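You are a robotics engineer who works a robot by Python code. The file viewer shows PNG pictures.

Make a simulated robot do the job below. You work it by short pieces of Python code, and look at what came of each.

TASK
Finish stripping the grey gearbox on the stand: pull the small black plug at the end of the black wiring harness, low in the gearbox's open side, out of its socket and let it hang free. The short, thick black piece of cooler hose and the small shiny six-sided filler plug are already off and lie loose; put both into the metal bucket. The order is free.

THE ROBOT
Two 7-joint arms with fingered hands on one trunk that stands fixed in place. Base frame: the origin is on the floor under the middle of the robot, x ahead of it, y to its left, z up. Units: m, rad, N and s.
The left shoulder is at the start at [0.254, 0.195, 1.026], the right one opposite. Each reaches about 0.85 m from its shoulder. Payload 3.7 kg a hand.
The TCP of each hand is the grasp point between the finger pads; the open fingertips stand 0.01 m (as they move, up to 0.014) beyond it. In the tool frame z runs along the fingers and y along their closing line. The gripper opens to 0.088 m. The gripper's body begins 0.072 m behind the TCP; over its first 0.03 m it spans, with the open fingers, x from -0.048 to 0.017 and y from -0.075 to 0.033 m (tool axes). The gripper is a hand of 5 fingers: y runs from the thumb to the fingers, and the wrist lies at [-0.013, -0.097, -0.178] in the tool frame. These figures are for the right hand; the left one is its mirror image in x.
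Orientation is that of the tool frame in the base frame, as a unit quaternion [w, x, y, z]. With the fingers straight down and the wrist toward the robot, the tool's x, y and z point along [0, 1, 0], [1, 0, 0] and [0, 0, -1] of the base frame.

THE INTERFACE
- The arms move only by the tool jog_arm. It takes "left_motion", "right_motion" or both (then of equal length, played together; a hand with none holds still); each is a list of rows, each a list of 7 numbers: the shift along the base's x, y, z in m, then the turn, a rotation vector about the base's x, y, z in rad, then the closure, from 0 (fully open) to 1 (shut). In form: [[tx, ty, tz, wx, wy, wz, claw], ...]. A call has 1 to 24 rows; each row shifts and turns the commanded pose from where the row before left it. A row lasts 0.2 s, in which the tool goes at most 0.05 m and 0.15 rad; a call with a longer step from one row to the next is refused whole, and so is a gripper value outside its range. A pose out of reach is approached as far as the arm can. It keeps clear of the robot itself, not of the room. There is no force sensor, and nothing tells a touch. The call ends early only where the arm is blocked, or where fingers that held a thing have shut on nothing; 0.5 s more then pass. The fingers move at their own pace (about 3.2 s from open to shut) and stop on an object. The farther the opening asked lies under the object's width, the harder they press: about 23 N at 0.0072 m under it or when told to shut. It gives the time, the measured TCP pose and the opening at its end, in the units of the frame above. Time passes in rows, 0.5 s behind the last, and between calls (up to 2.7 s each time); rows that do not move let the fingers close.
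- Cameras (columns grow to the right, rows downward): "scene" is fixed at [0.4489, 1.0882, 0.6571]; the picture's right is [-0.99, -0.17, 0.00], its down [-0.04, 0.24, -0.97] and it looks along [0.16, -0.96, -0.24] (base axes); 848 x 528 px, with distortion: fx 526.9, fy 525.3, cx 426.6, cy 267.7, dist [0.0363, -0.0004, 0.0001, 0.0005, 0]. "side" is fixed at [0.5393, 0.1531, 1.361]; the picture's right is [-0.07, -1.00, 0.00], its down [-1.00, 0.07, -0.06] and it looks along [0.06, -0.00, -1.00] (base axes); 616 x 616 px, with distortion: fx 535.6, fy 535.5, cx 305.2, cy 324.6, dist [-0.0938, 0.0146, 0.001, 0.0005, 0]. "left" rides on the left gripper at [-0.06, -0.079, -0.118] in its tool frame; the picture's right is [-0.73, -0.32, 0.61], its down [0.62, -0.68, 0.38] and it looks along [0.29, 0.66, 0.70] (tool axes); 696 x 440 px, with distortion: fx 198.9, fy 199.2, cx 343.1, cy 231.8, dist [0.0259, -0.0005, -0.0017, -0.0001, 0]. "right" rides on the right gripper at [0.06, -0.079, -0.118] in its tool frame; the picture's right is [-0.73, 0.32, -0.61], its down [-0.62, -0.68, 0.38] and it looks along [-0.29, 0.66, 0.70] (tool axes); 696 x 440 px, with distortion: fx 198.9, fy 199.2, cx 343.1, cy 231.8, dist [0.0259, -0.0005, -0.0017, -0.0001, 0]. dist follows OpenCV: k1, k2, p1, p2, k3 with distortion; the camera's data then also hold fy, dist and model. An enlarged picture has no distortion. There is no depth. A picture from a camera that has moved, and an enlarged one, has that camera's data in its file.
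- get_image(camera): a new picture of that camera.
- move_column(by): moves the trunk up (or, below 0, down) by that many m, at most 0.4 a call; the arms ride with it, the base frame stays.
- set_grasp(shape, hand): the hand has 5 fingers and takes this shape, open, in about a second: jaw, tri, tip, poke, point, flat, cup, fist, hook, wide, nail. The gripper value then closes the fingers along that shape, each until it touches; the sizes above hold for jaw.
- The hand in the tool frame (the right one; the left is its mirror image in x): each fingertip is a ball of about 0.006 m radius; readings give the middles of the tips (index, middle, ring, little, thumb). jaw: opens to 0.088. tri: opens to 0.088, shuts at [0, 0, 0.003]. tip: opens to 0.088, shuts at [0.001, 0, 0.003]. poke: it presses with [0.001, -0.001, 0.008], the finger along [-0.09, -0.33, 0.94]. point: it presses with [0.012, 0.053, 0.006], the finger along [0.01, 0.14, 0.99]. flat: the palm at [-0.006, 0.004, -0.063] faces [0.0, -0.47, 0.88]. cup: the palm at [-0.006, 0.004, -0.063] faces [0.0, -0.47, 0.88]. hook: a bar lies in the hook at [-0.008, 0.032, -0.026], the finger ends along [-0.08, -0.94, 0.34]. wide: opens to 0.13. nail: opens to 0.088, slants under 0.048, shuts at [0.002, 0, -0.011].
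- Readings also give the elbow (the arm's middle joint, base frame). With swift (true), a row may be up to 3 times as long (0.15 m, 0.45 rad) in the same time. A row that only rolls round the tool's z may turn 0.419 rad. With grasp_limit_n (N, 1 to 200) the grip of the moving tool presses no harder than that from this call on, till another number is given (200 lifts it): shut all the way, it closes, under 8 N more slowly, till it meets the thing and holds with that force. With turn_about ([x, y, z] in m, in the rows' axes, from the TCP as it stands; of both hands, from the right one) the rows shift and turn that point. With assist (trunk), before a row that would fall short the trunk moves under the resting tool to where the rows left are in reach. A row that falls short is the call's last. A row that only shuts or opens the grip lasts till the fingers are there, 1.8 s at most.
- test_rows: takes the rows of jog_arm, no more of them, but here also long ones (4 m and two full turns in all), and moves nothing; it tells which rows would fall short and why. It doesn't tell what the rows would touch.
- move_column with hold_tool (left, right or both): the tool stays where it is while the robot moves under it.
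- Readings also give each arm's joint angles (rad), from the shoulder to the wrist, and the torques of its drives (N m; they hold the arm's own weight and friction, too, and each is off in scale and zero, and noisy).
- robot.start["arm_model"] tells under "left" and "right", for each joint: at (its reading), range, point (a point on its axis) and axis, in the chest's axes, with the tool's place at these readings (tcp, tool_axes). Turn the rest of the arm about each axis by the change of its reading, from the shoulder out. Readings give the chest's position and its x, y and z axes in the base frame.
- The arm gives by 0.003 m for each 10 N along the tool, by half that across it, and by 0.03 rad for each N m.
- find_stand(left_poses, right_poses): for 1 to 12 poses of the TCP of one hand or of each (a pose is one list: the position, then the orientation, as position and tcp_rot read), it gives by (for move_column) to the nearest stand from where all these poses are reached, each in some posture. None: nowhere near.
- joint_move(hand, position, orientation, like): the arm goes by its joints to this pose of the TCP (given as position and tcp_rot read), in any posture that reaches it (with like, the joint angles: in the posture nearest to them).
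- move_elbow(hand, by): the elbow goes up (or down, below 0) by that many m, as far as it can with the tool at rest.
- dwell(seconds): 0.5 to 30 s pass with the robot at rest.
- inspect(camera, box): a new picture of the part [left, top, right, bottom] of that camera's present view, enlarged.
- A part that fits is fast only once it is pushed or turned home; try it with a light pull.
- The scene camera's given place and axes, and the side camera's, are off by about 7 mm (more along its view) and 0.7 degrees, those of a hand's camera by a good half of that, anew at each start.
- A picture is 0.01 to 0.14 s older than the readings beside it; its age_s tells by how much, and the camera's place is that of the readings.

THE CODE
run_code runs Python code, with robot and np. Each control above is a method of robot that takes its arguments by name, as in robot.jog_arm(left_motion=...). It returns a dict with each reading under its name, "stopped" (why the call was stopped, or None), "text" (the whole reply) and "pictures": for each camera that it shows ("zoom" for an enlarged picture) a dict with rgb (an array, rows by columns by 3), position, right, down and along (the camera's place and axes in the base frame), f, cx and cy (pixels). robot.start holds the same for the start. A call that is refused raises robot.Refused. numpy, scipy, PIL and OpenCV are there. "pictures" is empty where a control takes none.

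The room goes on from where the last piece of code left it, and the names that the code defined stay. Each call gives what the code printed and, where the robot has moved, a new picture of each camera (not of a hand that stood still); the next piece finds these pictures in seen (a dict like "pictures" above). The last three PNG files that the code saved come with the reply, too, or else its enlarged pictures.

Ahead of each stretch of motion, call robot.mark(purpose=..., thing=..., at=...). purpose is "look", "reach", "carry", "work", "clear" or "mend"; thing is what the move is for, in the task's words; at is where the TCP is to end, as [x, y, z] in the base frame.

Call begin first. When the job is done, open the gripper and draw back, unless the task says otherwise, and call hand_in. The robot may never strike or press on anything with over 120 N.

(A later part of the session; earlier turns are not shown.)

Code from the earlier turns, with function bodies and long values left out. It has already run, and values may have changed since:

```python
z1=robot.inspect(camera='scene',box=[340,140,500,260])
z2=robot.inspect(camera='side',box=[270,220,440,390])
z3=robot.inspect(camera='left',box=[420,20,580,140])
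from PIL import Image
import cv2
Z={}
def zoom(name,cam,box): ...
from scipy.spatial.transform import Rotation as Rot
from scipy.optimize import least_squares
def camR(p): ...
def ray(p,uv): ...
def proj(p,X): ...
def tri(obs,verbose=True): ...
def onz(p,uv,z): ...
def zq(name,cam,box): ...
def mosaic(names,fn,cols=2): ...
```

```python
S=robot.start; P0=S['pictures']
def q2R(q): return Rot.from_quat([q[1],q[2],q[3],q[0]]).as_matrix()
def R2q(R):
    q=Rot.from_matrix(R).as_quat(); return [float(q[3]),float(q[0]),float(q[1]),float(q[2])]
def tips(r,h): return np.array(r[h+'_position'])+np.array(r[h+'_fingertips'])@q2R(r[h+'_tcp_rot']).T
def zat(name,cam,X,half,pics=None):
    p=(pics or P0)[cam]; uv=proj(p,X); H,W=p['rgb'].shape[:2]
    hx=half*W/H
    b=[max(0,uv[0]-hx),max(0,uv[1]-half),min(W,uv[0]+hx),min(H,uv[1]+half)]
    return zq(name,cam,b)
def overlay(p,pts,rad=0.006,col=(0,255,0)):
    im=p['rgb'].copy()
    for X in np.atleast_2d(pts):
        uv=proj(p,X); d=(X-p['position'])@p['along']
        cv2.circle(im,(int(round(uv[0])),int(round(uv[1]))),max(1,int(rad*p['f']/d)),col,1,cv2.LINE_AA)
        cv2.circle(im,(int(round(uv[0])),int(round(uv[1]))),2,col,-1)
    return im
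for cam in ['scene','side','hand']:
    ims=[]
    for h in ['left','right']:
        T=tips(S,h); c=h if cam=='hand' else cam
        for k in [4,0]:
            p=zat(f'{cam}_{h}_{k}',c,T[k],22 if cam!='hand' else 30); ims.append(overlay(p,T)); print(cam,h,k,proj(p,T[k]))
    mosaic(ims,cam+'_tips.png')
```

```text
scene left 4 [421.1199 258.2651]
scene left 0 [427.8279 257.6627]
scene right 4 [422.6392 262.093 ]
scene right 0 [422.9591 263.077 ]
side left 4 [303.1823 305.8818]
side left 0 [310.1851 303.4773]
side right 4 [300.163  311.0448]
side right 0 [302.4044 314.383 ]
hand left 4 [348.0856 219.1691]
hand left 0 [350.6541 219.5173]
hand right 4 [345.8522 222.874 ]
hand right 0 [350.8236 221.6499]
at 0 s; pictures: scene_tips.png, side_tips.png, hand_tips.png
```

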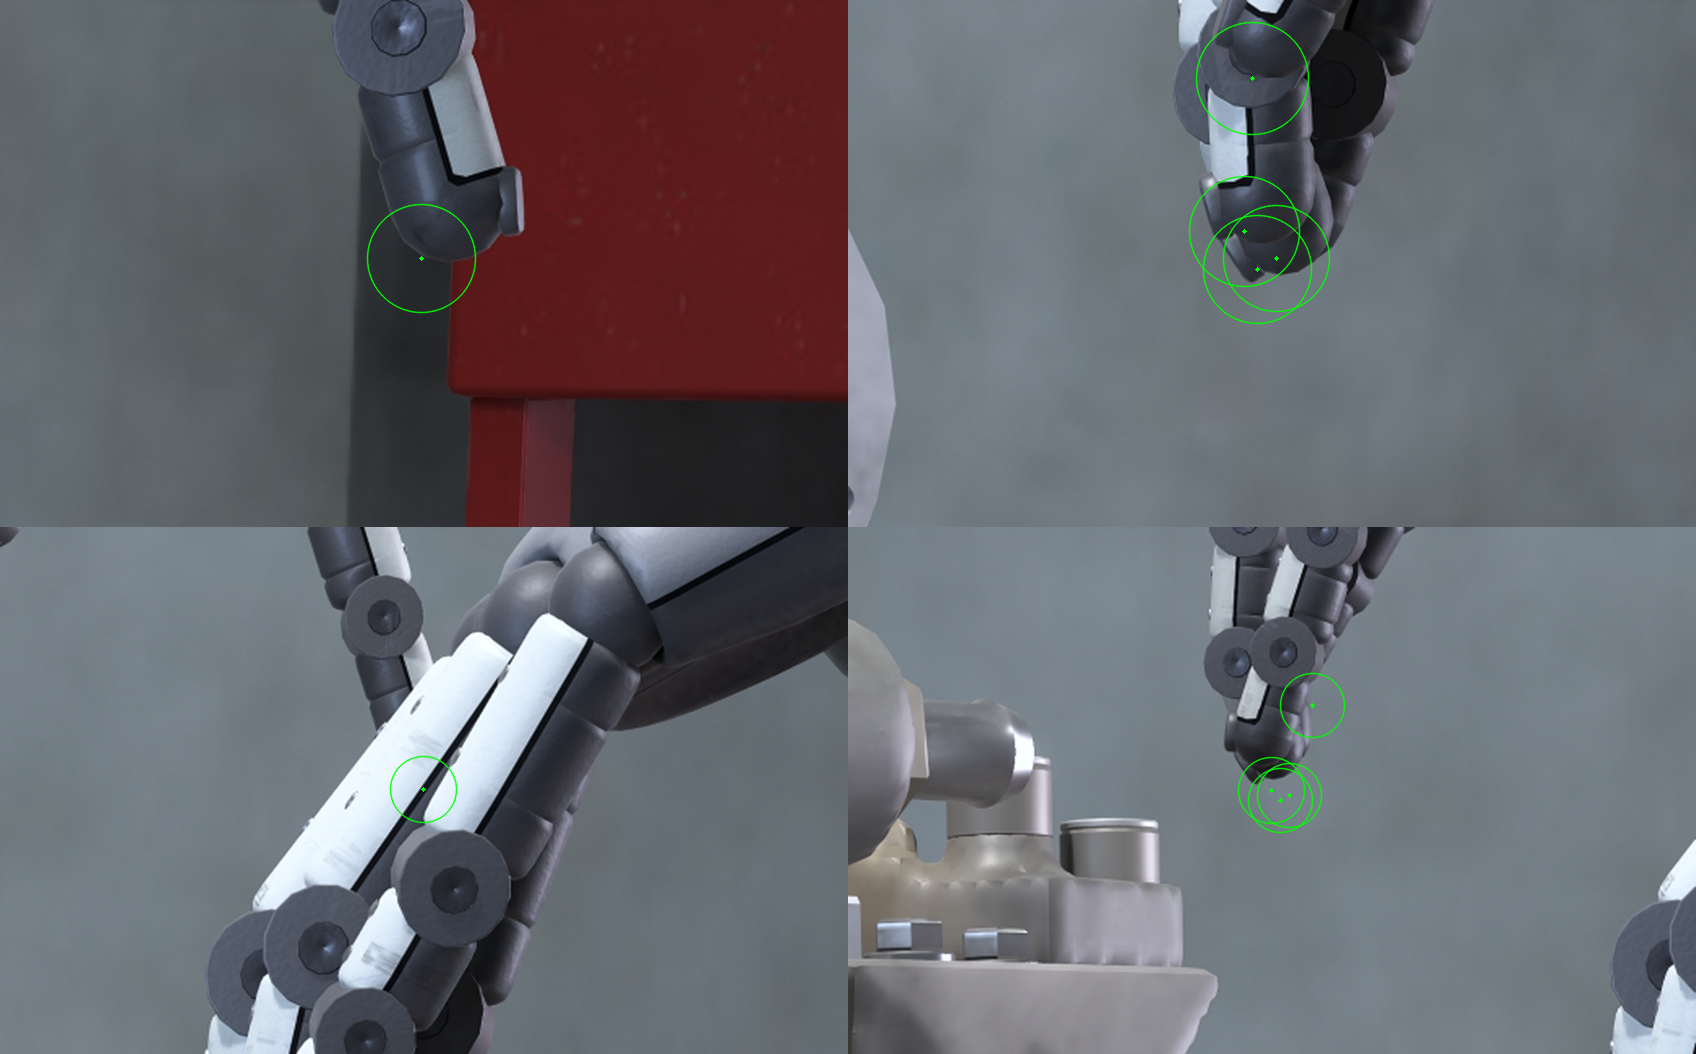

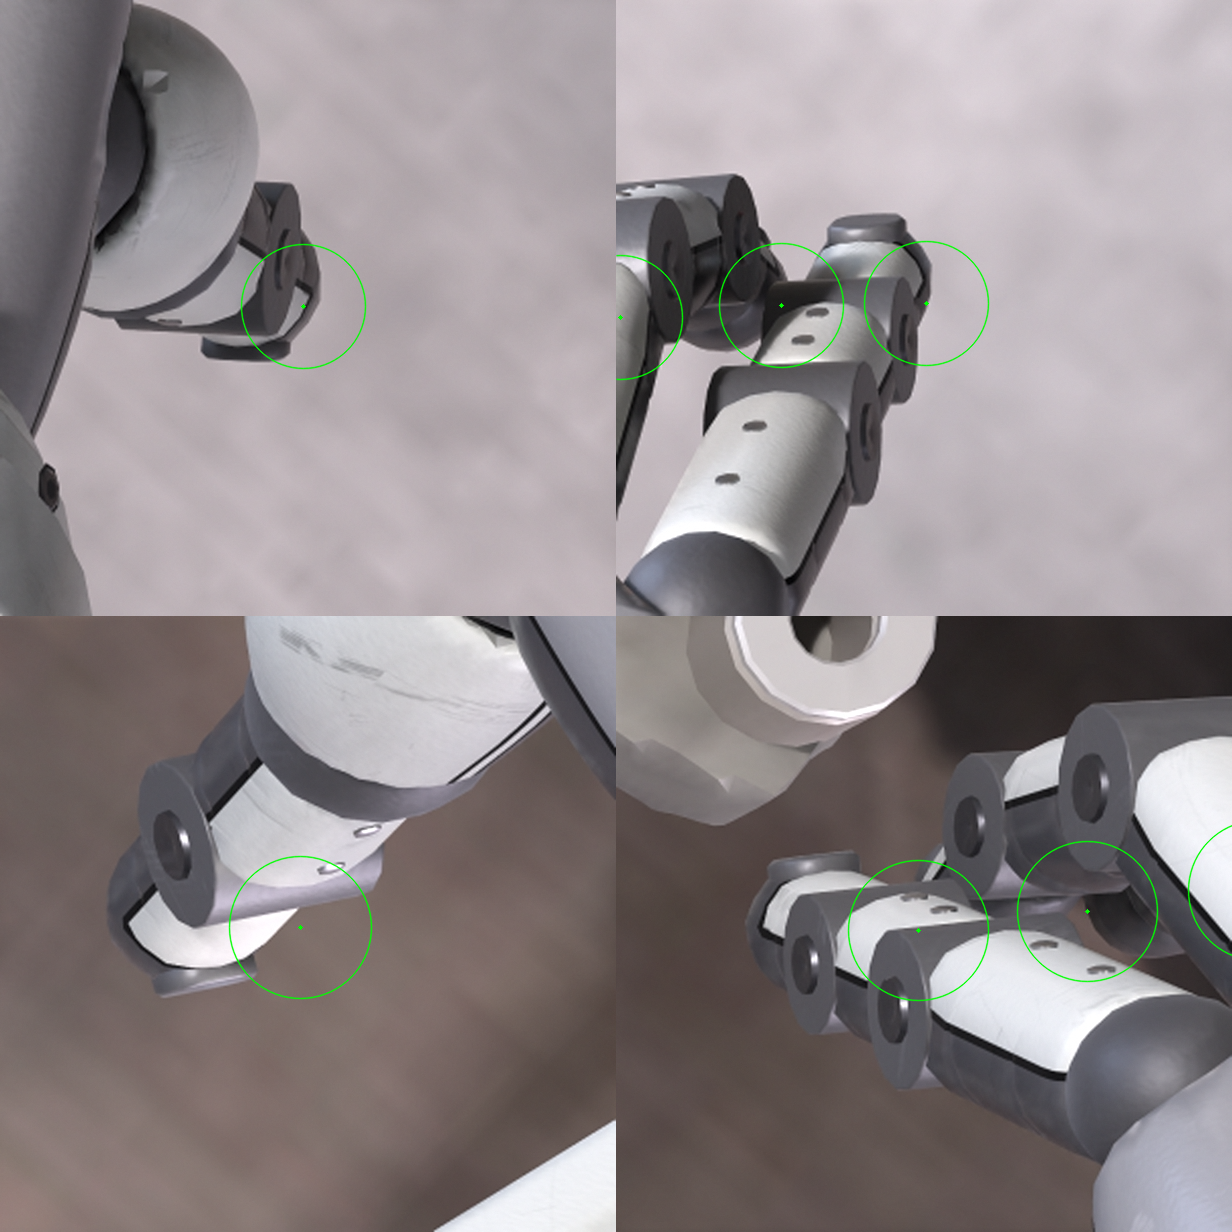

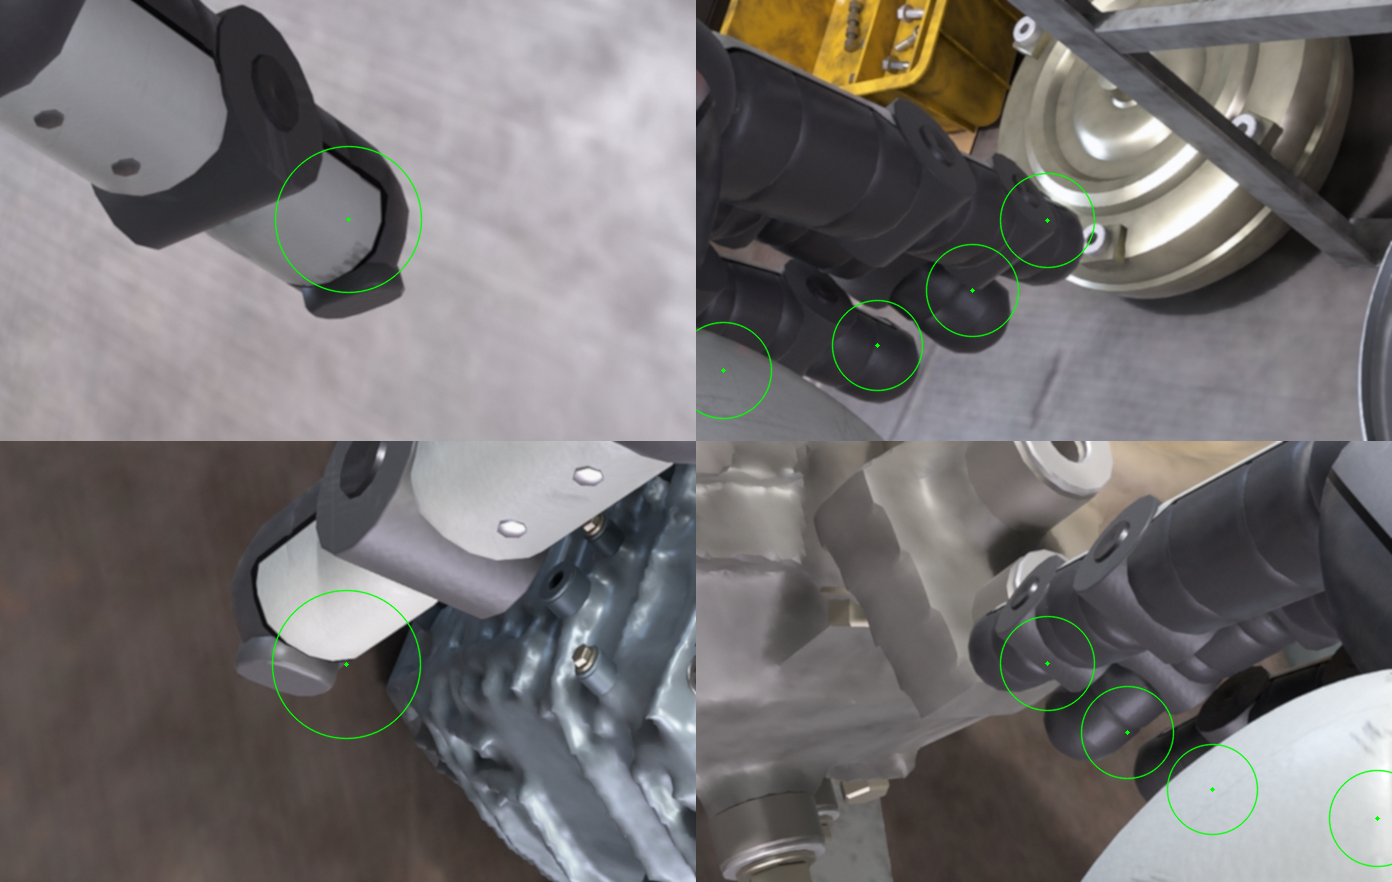

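```python
Z['sc_1']=z1['pictures']['zoom'];Z['si_1']=z2['pictures']['zoom'];Z['le_1']=z3['pictures']['zoom']
CAM={}
def camof(n):
    if n in CAM: return CAM[n]
    if n.startswith('sc'): return 'scene'
    if n.startswith('si'): return 'side'
    if n.startswith('le') or n.startswith('hand_left'): return 'left'
    return 'right'
TL=tips(S,'left');TR=tips(S,'right')
known=[('scene_left_4',(450,207),TL[4]),('scene_left_0',(433,220),TL[0]),('scene_left_0',(413,186),TL[2]),('scene_right_0',(418,218),TR[0]),
('side_left_4',(258,282),TL[4]),('side_left_0',(254,283),TL[0]),('side_right_4',(178,289),TR[4]),('side_right_0',(201,309),TR[0]),
('hand_left_4',(335,225),TL[4]),('hand_left_0',(341,240),TL[0]),('hand_left_0',(267,307),TL[1]),('hand_left_0',(177,358),TL[2]),
('hand_right_4',(306,154),TR[4]),('hand_right_0',(319,207),TR[0]),('hand_right_0',(394,275),TR[1])]
feat={
'lat_farA':[('si_plug',(360,155)),('le_plug',(303,121)),('ri_plug',(421,167)),('sc_plug',(273,257))],
'lat_farB':[('si_plug',(402,192)),('le_plug',(349,101)),('ri_plug',(423,202))],
'padA':[('si_plug',(202,319)),('le_plug',(279,224)),('ri_plug',(211,133)),('sc_plug',(367,261))],
'padB':[('si_plug',(258,368)),('le_plug',(341,197)),('ri_plug',(215,186)),('sc_plug',(429,259))],
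'fp':[('si_fp',(324,306)),('ri_fp',(317,208)),('sc_fp',(389,202)),('le_fp',(355,175))],
'hose':[('si_h',(350,287)),('ri_h',(349,201)),('sc_h',(409,58))],
'corner':[('si_h',(243,483)),('ri_h',(207,394)),('sc_h',(553,471))],
'h1':[('sc_1',(384,306)),('le_plug',(614,280)),('si_plug',(557,500))],
'h2':[('sc_plug',(670,342)),('le_1',(491,65)),('si_1',(366,229))],
'h3':[('sc_plug',(765,83)),('si_1',(408,245))],
'h0':[('sc_1',(288,358)),('le_1',(276,273))],
'hm2':[('sc_1',(78,267)),('le_1',(26,270))],
}
cams=['scene','side','left','right']
CORR={c:np.zeros(6) for c in cams}
def corr(p,c,C=None):
    v=(C or CORR)[c]; R=camR(p); R2=R@Rot.from_rotvec(v[3:]).as_matrix()
    q=dict(p); q['position']=np.array(p['position'])+R@v[:3]; q['right'],q['down'],q['along']=R2.T; return q
def zc(n): return corr(Z[n],camof(n))
def BA(verbose=True):
    global CORR,F
    names=list(feat); X0=np.array([tri(feat[n],False) for n in names])
    def err(n,uv,X,C):
        p=corr(Z[n],camof(n),C); o,d=ray(p,uv); e=(X-o)-d*((X-o)@d)
        a=np.cross(d,p['down']);a/=np.linalg.norm(a);b=np.cross(d,a); return np.array([e@a,e@b])
    def res(x):
        C={c:x[6*i:6*i+6] for i,c in enumerate(cams)}; r=[]
        for c in cams:
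            s=1 if c in('scene','side') else .6
            r+=list(C[c]/(s*np.array([.005,.005,.009,.009,.009,.009])))
        for n,uv,X in known: r+=list(err(n,uv,X,C)/.0008)
        for i,k in enumerate(names):
            for n,uv in feat[k]: r+=list(err(n,uv,x[24+3*i:27+3*i],C)/.0004)
        return np.array(r)
    s=least_squares(res,np.r_[np.zeros(24),X0.ravel()],loss='soft_l1',f_scale=2,x_scale=.001)
    CORR={c:s.x[6*i:6*i+6] for i,c in enumerate(cams)}
    F={k:s.x[24+3*i:27+3*i] for i,k in enumerate(names)}
    cov=np.linalg.inv(s.jac.T@s.jac); sd=np.sqrt(np.diag(cov))
    if verbose:
        for c in cams: print(c,CORR[c])
        print([(n,round(1000*float(np.linalg.norm(err(n,uv,X,CORR))),1)) for n,uv,X in known])
        for i,k in enumerate(names): print(k,F[k],'sd',sd[24+3*i:27+3*i],[round(1000*float(np.linalg.norm(err(n,uv,F[k],CORR))),1) for n,uv in feat[k]])
BA()
zoom('sc_b','scene',[270,335,480,470]);zoom('si_b','side',[145,220,305,380]);zoom('le_b','left',[360,185,500,305])
```

```text
scene [-0.0021 -0.0024  0.0083 -0.0061 -0.0003  0.01  ]
side [ 0.003  -0.0013 -0.0059 -0.0039  0.005   0.0011]
left [-0.0007 -0.0021 -0.0043  0.0016  0.0104 -0.0018]
right [ 0.0038  0.0023 -0.0058  0.0009  0.0031  0.0017]
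[('scene_left_4', 0.5), ('scene_left_0', 0.9), ('scene_left_0', 0.6), ('scene_right_0', 0.5), ('side_left_4', 0.5), ('side_left_0', 0.4), ('side_right_4', 1.1), ('side_right_0', 0.3), ('hand_left_4', 0.5), ('hand_left_0', 0.2), ('hand_left_0', 0.3), ('hand_left_0', 0.5), ('hand_right_4', 0.6), ('hand_right_0', 0.5), ('hand_right_0', 0.0)]
lat_farA [0.6933 0.0754 0.5621] sd [0.0007 0.0006 0.0008] [0.2, 0.2, 0.1, 0.4]
lat_farB [0.6883 0.0705 0.5619] sd [0.0008 0.0006 0.0009] [0.2, 0.1, 0.2]
padA [0.6744 0.0965 0.5632] sd [0.0007 0.0006 0.0008] [0.1, 0.5, 0.1, 0.5]
padB [0.6675 0.0897 0.563 ] sd [0.0007 0.0006 0.0008] [0.4, 0.3, 0.3, 0.3]
fp [0.5996 0.0649 0.4682] sd [0.0009 0.0007 0.001 ] [0.1, 0.2, 0.2, 0.1]
hose [ 0.526  -0.0161  0.5375] sd [0.0007 0.0006 0.001 ] [0.0, 0.1, 0.0]
corner [ 0.495  -0.0139  0.4529] sd [0.0009 0.0008 0.0012] [0.2, 0.1, 0.1]
h1 [0.6558 0.0483 0.5113] sd [0.0008 0.0007 0.0009] [0.2, 0.2, 0.1]
h2 [0.6437 0.0359 0.5464] sd [0.0008 0.0007 0.0009] [0.2, 0.5, 0.6]
h3 [0.6312 0.024  0.5825] sd [0.0007 0.0007 0.0008] [0.4, 0.4]
h0 [0.693  0.0849 0.493 ] sd [0.001  0.0009 0.001 ] [0.3, 0.3]
hm2 [0.7646 0.1555 0.5414] sd [0.001  0.0008 0.001 ] [0.3, 0.3]
sc_b {'position': array([0.4489, 1.0882, 0.6571]), 'right': array([-0.9863, -0.165 ,  0.    ]), 'down': array([-0.0395,  0.2363, -0.9709]), 'along': array([ 0.1602, -0.9576, -0.2396]), 'f': 2063.6, 'cx': 625.1, 'cy': -263.5, 'age_s': 0.04, 'rgb': (527, 848, 3)}
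si_b {'position': array([0.5393, 0.1531, 1.361 ]), 'right': array([-0.0706, -0.9975,  0.    ]), 'down': array([-0.9957,  0.0705, -0.0604]), 'along': array([ 0.0602, -0.0043, -0.9982]), 'f': 2035.1, 'cx': 616.6, 'cy': 403.3, 'age_s': 0.033, 'rgb': (616, 616, 3)}
le_b {'position': array([0.3869, 0.2996, 0.781 ]), 'right': array([-0.3218, -0.7252, -0.6087]), 'down': array([-0.6816,  0.6237, -0.3827]), 'along': array([ 0.6572,  0.2917, -0.695 ]), 'f': 733.0, 'cx': 32.0, 'cy': 171.6, 'age_s': 0.054, 'rgb': (441, 696, 3)}
at 0 s; pictures: sc_b.png, si_b.png, le_b.png
```

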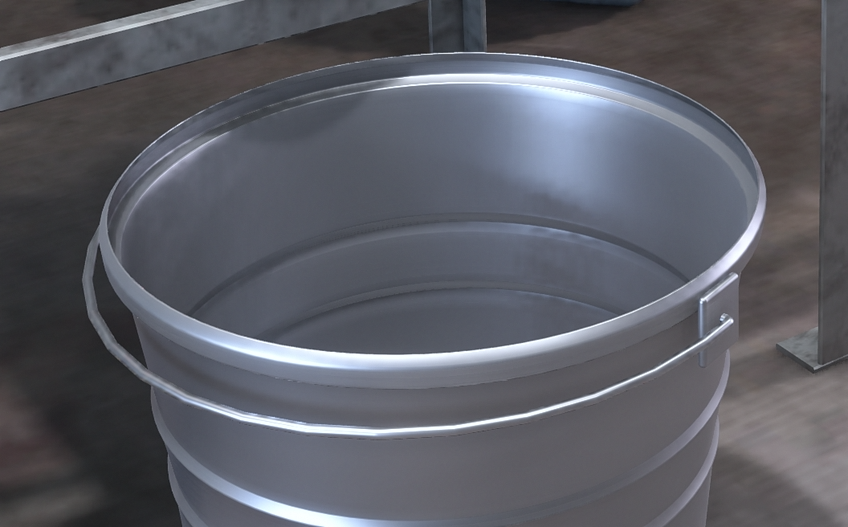

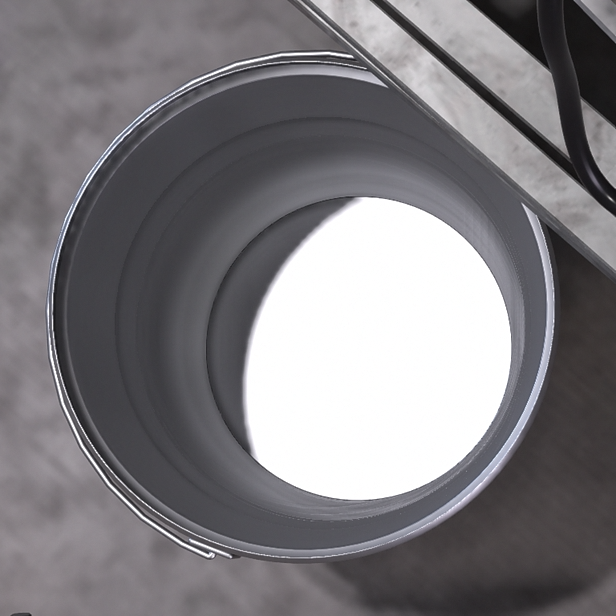

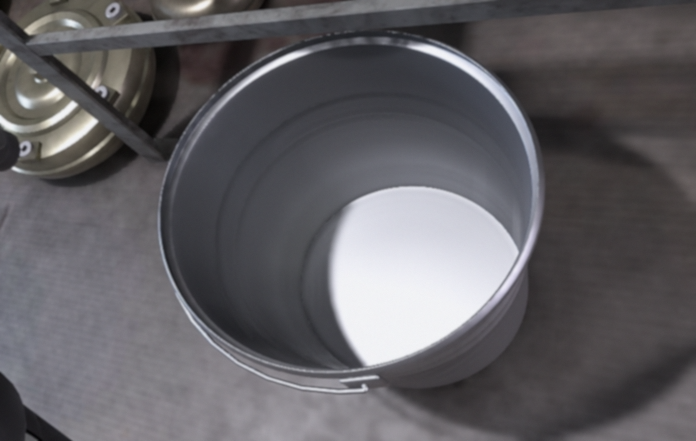

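```python
rim={'sc_b':[(102,232),(763,190),(470,53),(380,356),(200,113),(680,93),(200,322),(620,319)],
'si_b':[(53,320),(300,558),(551,300),(305,61),(125,135)],
'le_b':[(160,220),(542,190),(370,32),(330,372)]}
def rr(x):
    return [np.linalg.norm(onz(zc(n),uv,x[2])[:2]-x[:2])-x[3] for n in rim for uv in rim[n]]
s=least_squares(rr,[.65,.3,.28,.13]);print(s.x,np.abs(s.fun).max()); BK=s.x
print(onz(zc('si_b'),(359,348),0.01),np.linalg.norm(onz(zc('si_b'),(206,348),0.01)-onz(zc('si_b'),(512,348),0.01))/2)
pad=(F['padA']+F['padB'])/2; far=(F['lat_farA']+F['lat_farB'])/2
u=pad-far; print(u,np.degrees(np.arctan2(u[1],u[0])))
n=np.cross(F['hm2']-F['h0'],F['h3']-F['h0']);n/=np.linalg.norm(n);print('rim normal',n,np.degrees(np.arctan2(n[1],n[0])))
U=np.array([np.cos(np.radians(135.6)),np.sin(np.radians(135.6)),0]); W_=np.array([0,0,1.]); V=np.cross(U,W_)
print(U,V)
def loc(X): return np.array([(X-pad)@U,(X-pad)@V,(X-pad)@W_])*1000
def t2(obs): 
    X=tri([(zc(n),uv) for n,uv in obs]); print('   loc',loc(X)); return X
for k in F: print(k,loc(F[k]))
def onu(n,uv,u0):
    o,d=ray(zc(n),uv); t=((pad+U*u0-o)@U)/(d@U); return loc(o+d*t)
def onv(n,uv,v0):
    o,d=ray(zc(n),uv); t=((pad+V*v0-o)@V)/(d@V); return loc(o+d*t)
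print('body rear top A'); t2([('si_plug',(181,301)),('le_plug',(262,283)),('sc_plug',(333,356))])
print('body rear top B'); t2([('si_plug',(293,399)),('le_plug',(380,238)),('sc_plug',(447,349)),('ri_plug',(236,252))])
print('body rear bot B'); t2([('le_plug',(386,291)),('ri_plug',(238,284))])
print('body rear bot A',onu('le_plug',(273,335),-0.002))
print('socket front top A'); t2([('si_plug',(224,222)),('sc_plug',(275,315)),('ri_plug',(313,142))])
print('socket front top B'); t2([('si_plug',(358,343)),('sc_plug',(418,305)),('ri_plug',(322,252))])
print('cable end'); t2([('si_plug',(203,388)),('sc_plug',(425,395)),('ri_plug',(183,213))])
print('pad front'); t2([('si_plug',(303,320)),('le_plug',(345,170)),('ri_plug',(272,192))])
for uv in [(238,284),(308,290),(311,302),(376,311),(381,343),(445,346)]: print(uv,onv('ri_plug',uv,-0.0095),onv('ri_plug',uv,-0.012))
```

```text
[0.6656 0.3052 0.2618 0.1366] 0.0036692629569000657
[0.6653 0.3068 0.01  ] 0.1022093695079502
[-0.0199  0.0201  0.0011] 134.67459564813072
rim normal [ 0.7023 -0.7119  0.0006] -45.39110325709497
[-0.7145  0.6997  0.    ] [ 0.6997  0.7145 -0.    ]
lat_farA [-28.3774   3.0608  -1.0104]
lat_farB [-28.2611  -3.9756  -1.2358]
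padA [-0.0608  4.8592  0.132 ]
padB [ 0.0608 -4.8592 -0.132 ]
fp [ 31.2475 -69.9934 -94.8768]
hose [  27.148  -179.4736  -25.5658]
corner [  50.8702 -199.5181 -110.1971]
h1 [-20.5534 -42.6079 -51.7798]
h2 [-20.5745 -59.8853 -16.6927]
h3 [-19.975  -77.1738  19.418 ]
h0 [-21.5261   9.6223 -70.1014]
hm2 [-23.2378 110.1145 -21.6635]
body rear top A
[0.6792 0.098  0.5509] res mm [np.float64(0.4), np.float64(0.3), np.float64(0.4)]
   loc [ -2.4663   9.2808 -12.171 ]
body rear top B
[0.6659 0.0846 0.5504] res mm [np.float64(0.6), np.float64(0.3), np.float64(0.5), np.float64(0.3)]
   loc [ -2.3864  -9.5716 -12.7479]
body rear bot B
[0.6663 0.0841 0.5395] res mm [np.float64(0.1), np.float64(0.1)]
   loc [ -2.9873  -9.696  -23.63  ]
body rear bot A [ -2.       8.684  -22.9052]
socket front top A
[0.6884 0.0917 0.5553] res mm [np.float64(1.0), np.float64(0.7), np.float64(0.8)]
   loc [-13.5242  11.2222  -7.8382]
socket front top B
[0.672  0.076  0.5553] res mm [np.float64(1.1), np.float64(0.3), np.float64(1.0)]
   loc [-12.7785 -11.4744  -7.791 ]
cable end
[0.668  0.0957 0.5455] res mm [np.float64(0.5), np.float64(0.8), np.float64(0.4)]
   loc [  3.917   -0.1376 -17.6172]
pad front
[0.673  0.0841 0.5624] res mm [np.float64(0.5), np.float64(0.1), np.float64(0.4)]
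   loc [-7.719  -4.963  -0.6631]
(238, 284) [ -3.0232  -9.5    -23.772 ] [ -2.7851 -12.     -19.6071]
(308, 290) [-12.6704  -9.5    -24.3888] [-12.3178 -12.     -20.2166]
(311, 302) [-13.2628  -9.5    -28.5107] [-12.9032 -12.     -24.2896]
(376, 311) [-22.8032  -9.5    -30.441 ] [-22.3305 -12.     -26.197 ]
(381, 343) [-24.3051  -9.5    -42.2502] [-23.8146 -12.     -37.8663]
(445, 346) [-34.2853  -9.5    -42.3029] [-33.6765 -12.     -37.9183]
at 0 s; pictures: none, as the robot has not moved
```

```python
AM=S['arm_model']
def fk(h,q,r,full=False):
    m=AM[h]; Rc=np.array(r['chest axes']).T; pc=np.array(r['chest position'])
    R=np.eye(3);t=np.zeros(3);pts=[]
    for i in range(7):
        a=np.array(m['axis'][i]);a=a/np.linalg.norm(a);p=np.array(m['point'][i])
        pts.append(pc+Rc@(R@p+t))
        Ri=Rot.from_rotvec(a*(q[i]-m['at'][i])).as_matrix(); t=R@(p-Ri@p)+t; R=R@Ri
    P=pc+Rc@(R@np.array(m['tcp'])+t); RR=Rc@R@np.array(m['tool_axes']).T
    return (P,RR,np.array(pts)) if full else (P,RR)
def ik(h,P,R,r,q0,w=0.002):
    lo,hi=np.array(AM[h]['range']).T
    def f(q):
        p,RR=fk(h,q,r); return np.r_[p-P,0.2*Rot.from_matrix(RR@R.T).as_rotvec(),w*(q-q0)]
    s=least_squares(f,np.clip(q0,lo+.03,hi-.03),bounds=(lo+.02,hi-.02)); return s.x,np.linalg.norm(s.fun[:6])
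print(fk('left',S['left_joint angles'],S,True))
def Ryz(y,z):
    z=np.array(z,float);z/=np.linalg.norm(z);y=np.array(y,float);y=y-z*(y@z);y/=np.linalg.norm(y);return np.c_[np.cross(y,z),y,z]
def Rdown(yaw): return Ryz([np.cos(np.radians(yaw)),np.sin(np.radians(yaw)),0],[0,0,-1])
G=pad-0.002*U-0.012*W_
rng=np.random.default_rng(0)
for h in ['left','right']:
  for nm,R in [('fingers top',Ryz(W_,-U)),('thumb top',Ryz(-W_,-U))]:
    print(h,nm,robot.find_stand(**{h+'_poses':[list(map(float,G))+R2q(R)]})['text'])
    q,e=ik(h,G,R,S,np.array(S[h+'_joint angles']));print('  ',q,e,fk(h,q,S,True)[2][3])
    lo,hi=np.array(AM[h]['range']).T
    for k in range(6):
        q,e=ik(h,G,R,S,rng.uniform(lo,hi),.0003)
        if e<.003: print('    ',q,round(e,4),fk(h,q,S,True)[2][3])
for z in [.3,.25,.2,.17,.14]:
    print(z,robot.find_stand(left_poses=[[.64,.305,z]+R2q(Rdown(10))])['text'])
# hex corners
hx=[(269,257),(339,235),(392,281),(379,353),(313,375),(257,329)]
H=np.array([onz(zc('si_fp'),uv,F['fp'][2]) for uv in hx]); 
for a in H: d=a-H.mean(0); print(np.linalg.norm(d),np.degrees(np.arctan2(d[1],d[0])))
```

```text
(array([0.4659, 0.3589, 0.6625]), array([[-0.0016,  0.9999, -0.0002],
       [ 1.    ,  0.0017,  0.    ],
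       [ 0.    , -0.0002, -0.9999]]), array([[0.2542, 0.1248, 1.0256],
       [0.2542, 0.1948, 1.0256],
       [0.1921, 0.2628, 0.9872],
       [0.0694, 0.4329, 0.8813],
       [0.1685, 0.428 , 0.8546],
       [0.369 , 0.3713, 0.8403],
       [0.4021, 0.3714, 0.7964]]))
left fingers top by: None
   [ 1.147   0.0913 -0.3751  0.2485 -0.2183  1.734   0.4123] 0.0025178842832254676 [0.4011 0.2143 0.7261]
     [ 1.317   0.1154 -2.2856  0.1871  1.6436  1.8694  0.2821] 0.0023 [0.4093 0.2105 0.7301]
     [ 1.2042  0.1202 -0.9362  0.1884 -2.8166 -1.7686 -2.7909] 0.0023 [0.4091 0.2107 0.73  ]
     [ 1.3224 -0.0158  2.3646  0.1877  0.1741 -1.9574 -2.7405] 0.0023 [0.4092 0.2105 0.73  ]
     [ 1.2073  0.1221 -0.9766  0.188  -2.7773 -1.7701 -2.7946] 0.0023 [0.4092 0.2107 0.73  ]
     [ 1.2023  0.1187 -0.9097  0.1883 -2.8423 -1.7678 -2.7884] 0.0023 [0.4091 0.2107 0.73  ]
left thumb top by: 0.0
   [ 0.6766 -0.3049  0.3504  1.6825  0.6551 -1.1781  1.7648] 4.4819997246106486e-05 [0.2507 0.1048 0.7038]
     [ 0.6201  0.1293 -0.09    1.6823 -2.3079  0.8534 -0.9696] 0.0 [0.2327 0.2351 0.6946]
     [ 1.3825  0.8262 -1.5231  1.6821  2.8423  0.2683  1.2354] 0.0 [0.3968 0.4192 0.8232]
     [ 0.9102  0.6796 -0.8289  1.6823 -2.4669  0.3641 -0.123 ] 0.0 [0.3111 0.3868 0.7581]
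     [ 1.0578  0.7602 -1.0597  1.6823 -2.7214  0.2858  0.2733] 0.0 [0.3407 0.4052 0.7808]
right fingers top by: None
   [ 1.6647 -0.3814 -2.5456  0.7597 -2.8423  1.9871 -0.6755] 0.13051184617774617 [ 0.4736 -0.0557  0.8157]
right thumb top by: None
   [ 2.1184 -0.3814 -2.5456  1.3989 -2.3006  1.3478 -2.982 ] 0.11565510438220797 [ 0.5434 -0.0557  0.9331]
0.3 by: None
0.25 by: None
0.2 by: None
0.17 by: None
0.14 by: None
0.009664924234167272 45.03454721677991
0.009419897430832344 -15.810433644663764
0.00939501297842367 -74.45501526130468
0.009496890261723191 -135.85734341319778
0.009357098754980931 166.032299829472
0.009475226304854006 105.39798093172523
at 0 s; pictures: scene, side
```

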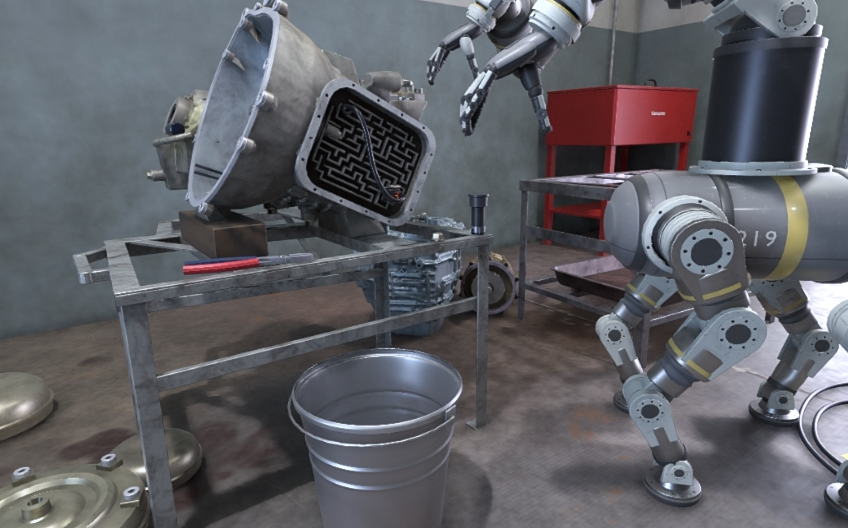

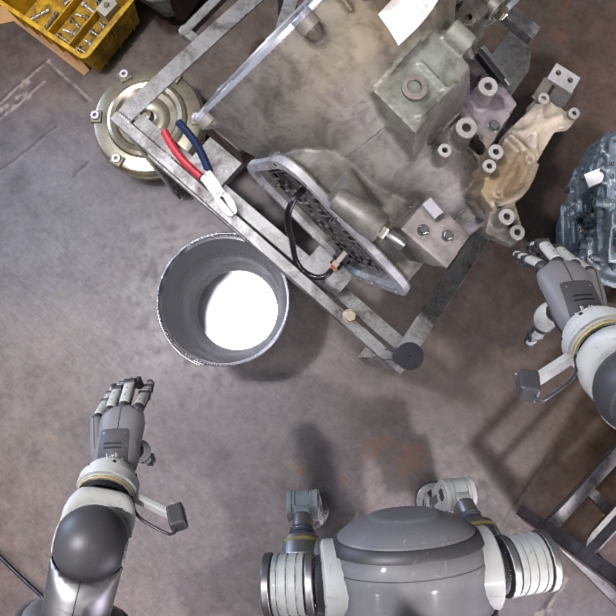

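```python
def fs(P,R): return robot.find_stand(left_poses=[list(map(float,P))+R2q(R)])['text']
for xy in [(.6,.29),(.63,.30),(.66,.305)]:
    for z in [.40,.35,.32,.3,.27,.24,.2]:
        q,e=ik('left',np.array([*xy,z]),Rdown(12),S,np.array(S['left_joint angles']),.0003)
        print(xy,z,fs([*xy,z],Rdown(12)),round(e,4),q)
for yaw in [15,-15,-45,-75,-105]:
    P=F['fp']+[0,0,-.002]
    q,e=ik('left',P,Rdown(yaw),S,np.array(S['left_joint angles']),.0003)
    print('fp',yaw,fs(P,Rdown(yaw)),e,q)
    P=F['hose']+[0,0,-.02]
    q,e=ik('left',P,Rdown(yaw),S,np.array(S['left_joint angles']),.0003)
    print('hose',yaw,fs(P,Rdown(yaw)),e,q)
d=np.array([.62,.3,.40])-S['left_position']
print(robot.test_rows(left_motion=[[*map(float,d),0,0,.2,0]]+[[0,0,-.02,0,0,0,0]]*10)['text'])
```

```text
(0.6, 0.29) 0.4 by: 0.0 0.0 [ 0.5789  0.189   0.0375  1.4478  0.0514 -0.6262  0.2402]
(0.6, 0.29) 0.35 by: 0.0 0.0 [ 0.6602  0.1413  0.0686  1.194   0.0566 -0.4519  0.1628]
(0.6, 0.29) 0.32 by: 0.0 0.0 [ 0.7298  0.1201  0.0914  1.0051  0.0776 -0.3314  0.0988]
(0.6, 0.29) 0.3 by: 0.0 0.0 [ 0.7908  0.1129  0.1025  0.8503  0.1099 -0.2373  0.043 ]
(0.6, 0.29) 0.27 by: None 0.0 [ 0.9395  0.1355  0.0272  0.4987  0.2358 -0.033  -0.0306]
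(0.6, 0.29) 0.24 by: None 0.0195 [ 1.0763  0.1167  0.1514  0.1876 -0.1856  0.1358  0.2449]
(0.6, 0.29) 0.2 by: None 0.056 [ 1.0629  0.0934  0.3063  0.1875 -0.308   0.1376  0.2108]
(0.63, 0.3) 0.4 by: 0.0 0.0 [ 0.6705  0.2097  0.0265  1.3564  0.0818 -0.6259  0.2229]
(0.63, 0.3) 0.35 by: 0.0 0.0 [ 0.756   0.1639  0.0546  1.089   0.0885 -0.4434  0.144 ]
(0.63, 0.3) 0.32 by: 0.0 0.0 [ 0.8338  0.1448  0.0727  0.8801  0.1159 -0.3118  0.0753]
(0.63, 0.3) 0.3 by: None 0.0 [ 0.9083  0.1418  0.0711  0.6952  0.1653 -0.2014  0.0117]
(0.63, 0.3) 0.27 by: None 0.006 [ 1.1337  0.1576 -0.0815  0.1878 -0.0127  0.0859  0.3015]
(0.63, 0.3) 0.24 by: None 0.0326 [ 1.1183  0.1239  0.1897  0.1875 -0.3348  0.0965  0.352 ]
(0.63, 0.3) 0.2 by: None 0.0686 [ 1.1005  0.1055  0.2874  0.1875 -0.3274  0.1044  0.2459]
(0.66, 0.305) 0.4 by: 0.0 0.0 [ 0.7654  0.2152  0.016   1.2561  0.0977 -0.6193  0.2045]
(0.66, 0.305) 0.35 by: 0.0 0.0 [ 0.8588  0.1715  0.0445  0.9679  0.107  -0.4247  0.1221]
(0.66, 0.305) 0.32 by: None 0.0 [ 0.9524  0.1553  0.0588  0.7235  0.1475 -0.2738  0.0416]
(0.66, 0.305) 0.3 by: None 0.0 [ 1.0658  0.1644  0.0048  0.4565  0.2638 -0.119  -0.0431]
(0.66, 0.305) 0.27 by: None 0.0201 [ 1.1746  0.1526 -0.0014  0.1876 -0.2678  0.0467  0.471 ]
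(0.66, 0.305) 0.24 by: None 0.0463 [ 1.1564  0.1303  0.1505  0.1875 -0.2981  0.061   0.3492]
(0.66, 0.305) 0.2 by: None 0.0816 [1.1335 0.1248 0.108  0.1874 0.0655 0.0736 0.0277]
fp 15 by: 0.0 1.6717679150140463e-06 [ 0.5429 -0.2012 -0.2297  1.6568 -0.5968 -0.9126  0.6055]
hose 15 by: 0.0 1.8662011987349154e-06 [ 0.3401 -0.285  -0.4702  1.8413 -0.8448 -1.0397  0.7303]
fp -15 by: 0.0 9.044584301810972e-07 [ 0.5856  0.0322 -0.3094  1.6981 -0.0668 -0.8633  0.0655]
hose -15 by: 0.0 1.1954847855488795e-06 [ 0.3798 -0.1177 -0.4572  1.9274 -0.3562 -0.9712  0.1422]
fp -45 by: 0.0 9.160725500704388e-07 [ 0.7161  0.2502 -0.4294  1.6455  0.4708 -0.8889 -0.455 ]
hose -45 by: 0.0 7.498817384453478e-07 [ 0.5498  0.1392 -0.5456  1.9285  0.1556 -1.0362 -0.26  ]
fp -75 by: 0.0 1.6127551805797672e-06 [ 0.8427  0.2614 -0.4186  1.5113  0.831  -1.1127 -1.0826]
hose -75 by: 0.0 9.594816560530357e-07 [ 0.7215  0.246  -0.5968  1.8444  0.5946 -1.1612 -0.7452]
fp -105 by: 0.0 2.145926739341467e-06 [ 0.9882  0.2013 -0.4158  1.3242  0.9208 -1.4232 -1.5793]
hose -105 by: 0.0 1.4069736136333684e-06 [ 0.8648  0.2119 -0.6064  1.6988  0.8319 -1.4229 -1.2339]
left hand would fall short: row 8, 9, 10, 11 (row 8: the arm is stretched; short by 0.012 m and 0.0 rad; no clear posture reaches the last pose from here; with assist the robot looks for a place from which the rows are in reach)
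left fingertips at the last pose, as now bent (base frame): [[0.669, 0.305, 0.198], [0.667, 0.319, 0.197], [0.665, 0.333, 0.2], [0.66, 0.345, 0.216], [0.571, 0.29, 0.199]]
at 0 s; pictures: scene, side
```

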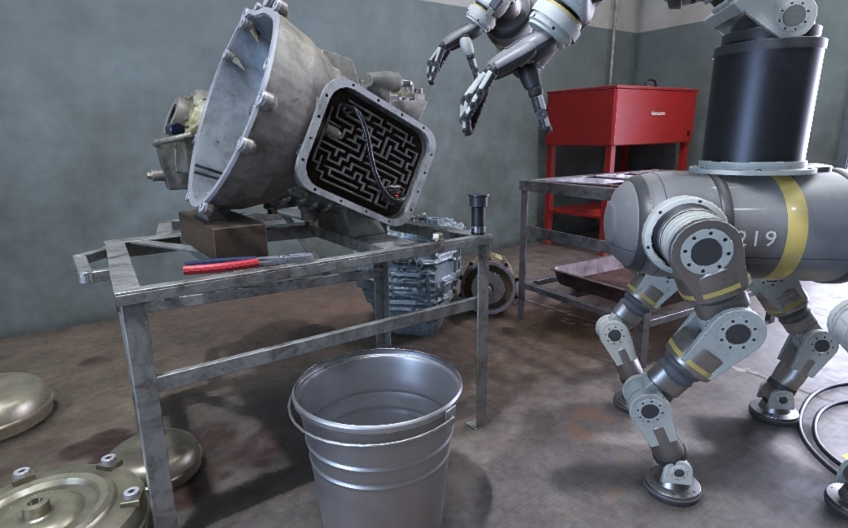

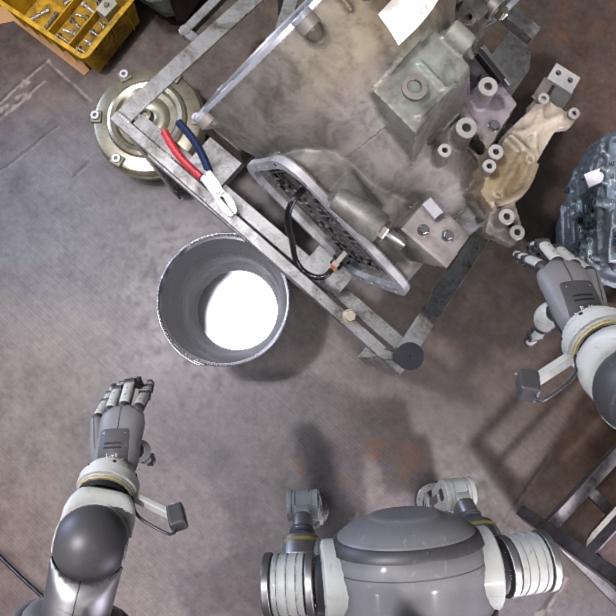

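```python
zoom('si_t','side',[440,150,600,310]);zoom('ri_t','right',[260,110,460,290]);zoom('sc_t','scene',[350,40,490,150])
```

```text
si_t {'position': array([0.5393, 0.1531, 1.361 ]), 'right': array([-0.0706, -0.9975,  0.    ]), 'down': array([-0.9957,  0.0705, -0.0604]), 'along': array([ 0.0602, -0.0043, -0.9982]), 'f': 1929.6, 'cx': -488.6, 'cy': 662.2, 'age_s': 0.033, 'rgb': (616, 616, 3)}
ri_t {'position': array([ 0.5087, -0.0499,  0.8852]), 'right': array([ 0.3224, -0.7265,  0.6068]), 'down': array([-0.6822, -0.6228, -0.383 ]), 'along': array([ 0.6562, -0.2905, -0.6965]), 'f': 491.9, 'cx': 307.0, 'cy': 297.0, 'age_s': 0.035, 'rgb': (441, 696, 3)}
sc_t {'position': array([0.4489, 1.0882, 0.6571]), 'right': array([-0.9863, -0.165 ,  0.    ]), 'down': array([-0.0395,  0.2363, -0.9709]), 'along': array([ 0.1602, -0.9576, -0.2396]), 'f': 2542.7, 'cx': 455.9, 'cy': 1095.0, 'age_s': 0.04, 'rgb': (527, 848, 3)}
at 0 s; pictures: si_t.png, ri_t.png, sc_t.png
```

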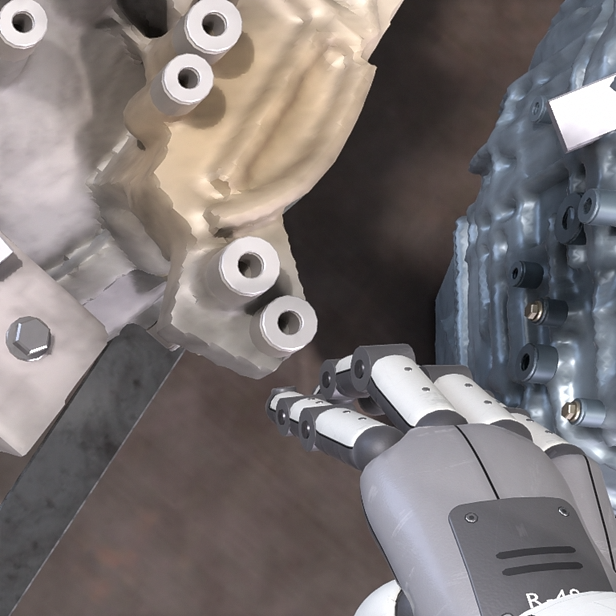

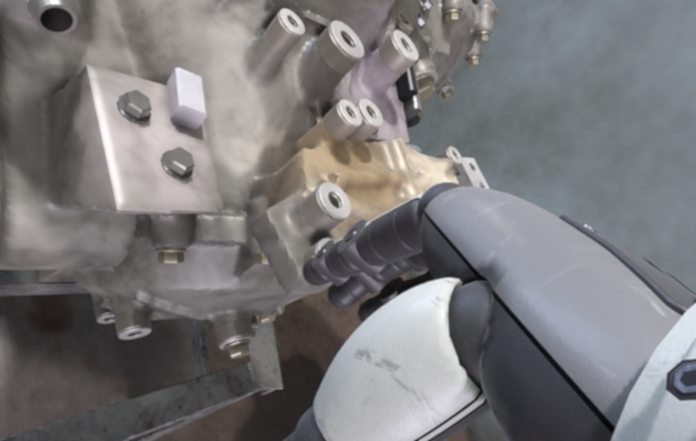

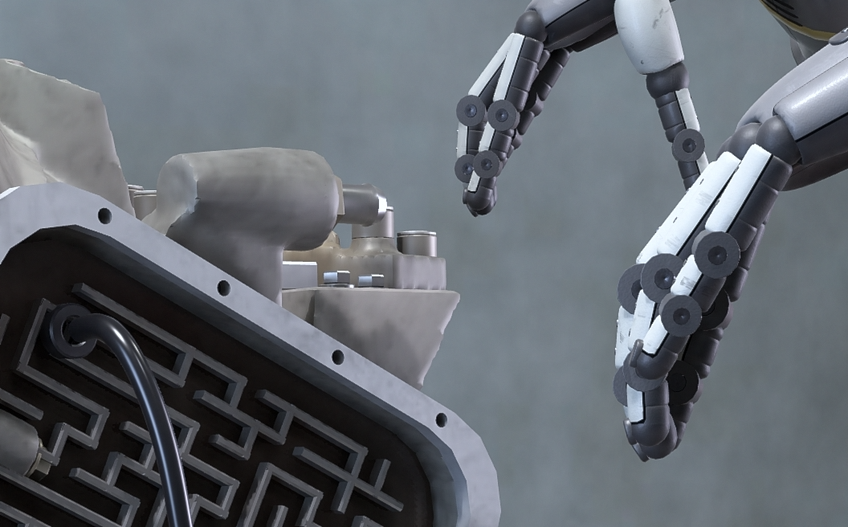

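```python
HG=np.array([F['hose'][0],F['hose'][1],0.522])
robot.mark(purpose='reach',thing='piece of cooler hose',at=[float(x) for x in HG])
r=robot.set_grasp(shape='tri',hand='left'); print(r['text'])
zoom('sc_lh','scene',[410,0,620,145]);zoom('si_lh','side',[50,365,210,545]);zoom('le_lh','left',[200,170,440,370])
print(tri([(zc('si_1'),(485,272)),(zc('sc_gb'),(617,205))]))
```

```text
t: 0.9
left_position: [0.4661, 0.3585, 0.6633]
left_tcp_rot: [0.0, 0.707, 0.707, 0.0]
left_width: 0.0864
left_shape: tri
left_fingertips: [[-0.0065, 0.0497, 0.0018], [0.0072, 0.0502, 0.0035], [0.0212, -0.0063, -0.0429], [0.0312, -0.0068, -0.0474], [0.0004, -0.0498, 0.0011]]
left_joint angles: [-0.243, 0.75, 0.536, 2.429, 0.625, -0.887, 0.36]
left_joint torques: [-3.36, 7.38, 4.66, 3.39, -0.15, 0.48, -0.01]
left_elbow: [0.0708, 0.4345, 0.8816]
right_position: [0.5874, -0.1094, 0.7676]
right_tcp_rot: [0.0, 0.707, 0.708, 0.0]
right_width: 0.0876
right_shape: jaw
right_fingertips: [[0.0052, 0.0494, 0.002], [-0.0094, 0.0501, 0.0024], [-0.0231, 0.0505, 0.0003], [-0.0361, 0.0482, -0.0166], [-0.0003, -0.0506, 0.0009]]
right_joint angles: [1.463, 0.756, -0.983, 2.499, -2.698, 1.827, -1.909]
right_joint torques: [10.22, 3.21, 4.44, 2.83, -0.53, -0.16, 0.0]
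right_elbow: [0.4304, -0.4046, 0.8357]
trunk travel left (down, up): [-0.057, 0.358]
chest position: [0.2399, -0.0002, 1.0396]
chest axes: [[0.7143, 0.0, -0.6998], [0.0, 1.0, 0.0], [0.6998, 0.0, 0.7143]]
sc_lh {'position': array([0.4489, 1.0882, 0.6571]), 'right': array([-0.9863, -0.165 ,  0.    ]), 'down': array([-0.0395,  0.2363, -0.9709]), 'along': array([ 0.1602, -0.9576, -0.2396]), 'f': 1929.6, 'cx': 102.7, 'cy': 974.4, 'age_s': 0.043, 'rgb': (527, 848, 3)}
si_lh {'position': array([0.5393, 0.1531, 1.361 ]), 'right': array([-0.0706, -0.9975,  0.    ]), 'down': array([-0.9957,  0.0705, -0.0604]), 'along': array([ 0.0602, -0.0043, -0.9982]), 'f': 1753.3, 'cx': 898.3, 'cy': -132.7, 'age_s': 0.036, 'rgb': (616, 616, 3)}
le_lh {'position': array([0.3869, 0.2996, 0.781 ]), 'right': array([-0.3217, -0.7251, -0.6088]), 'down': array([-0.6816,  0.6237, -0.3826]), 'along': array([ 0.6572,  0.2919, -0.6949]), 'f': 442.2, 'cx': 397.8, 'cy': 136.5, 'age_s': 0.024, 'rgb': (441, 696, 3)}
[0.6111 0.0059 0.6455] res mm [np.float64(0.2), np.float64(0.2)]
[0.6111 0.0059 0.6455]
at 1 s; pictures: scene, side, sc_lh.png, si_lh.png, le_lh.png
```

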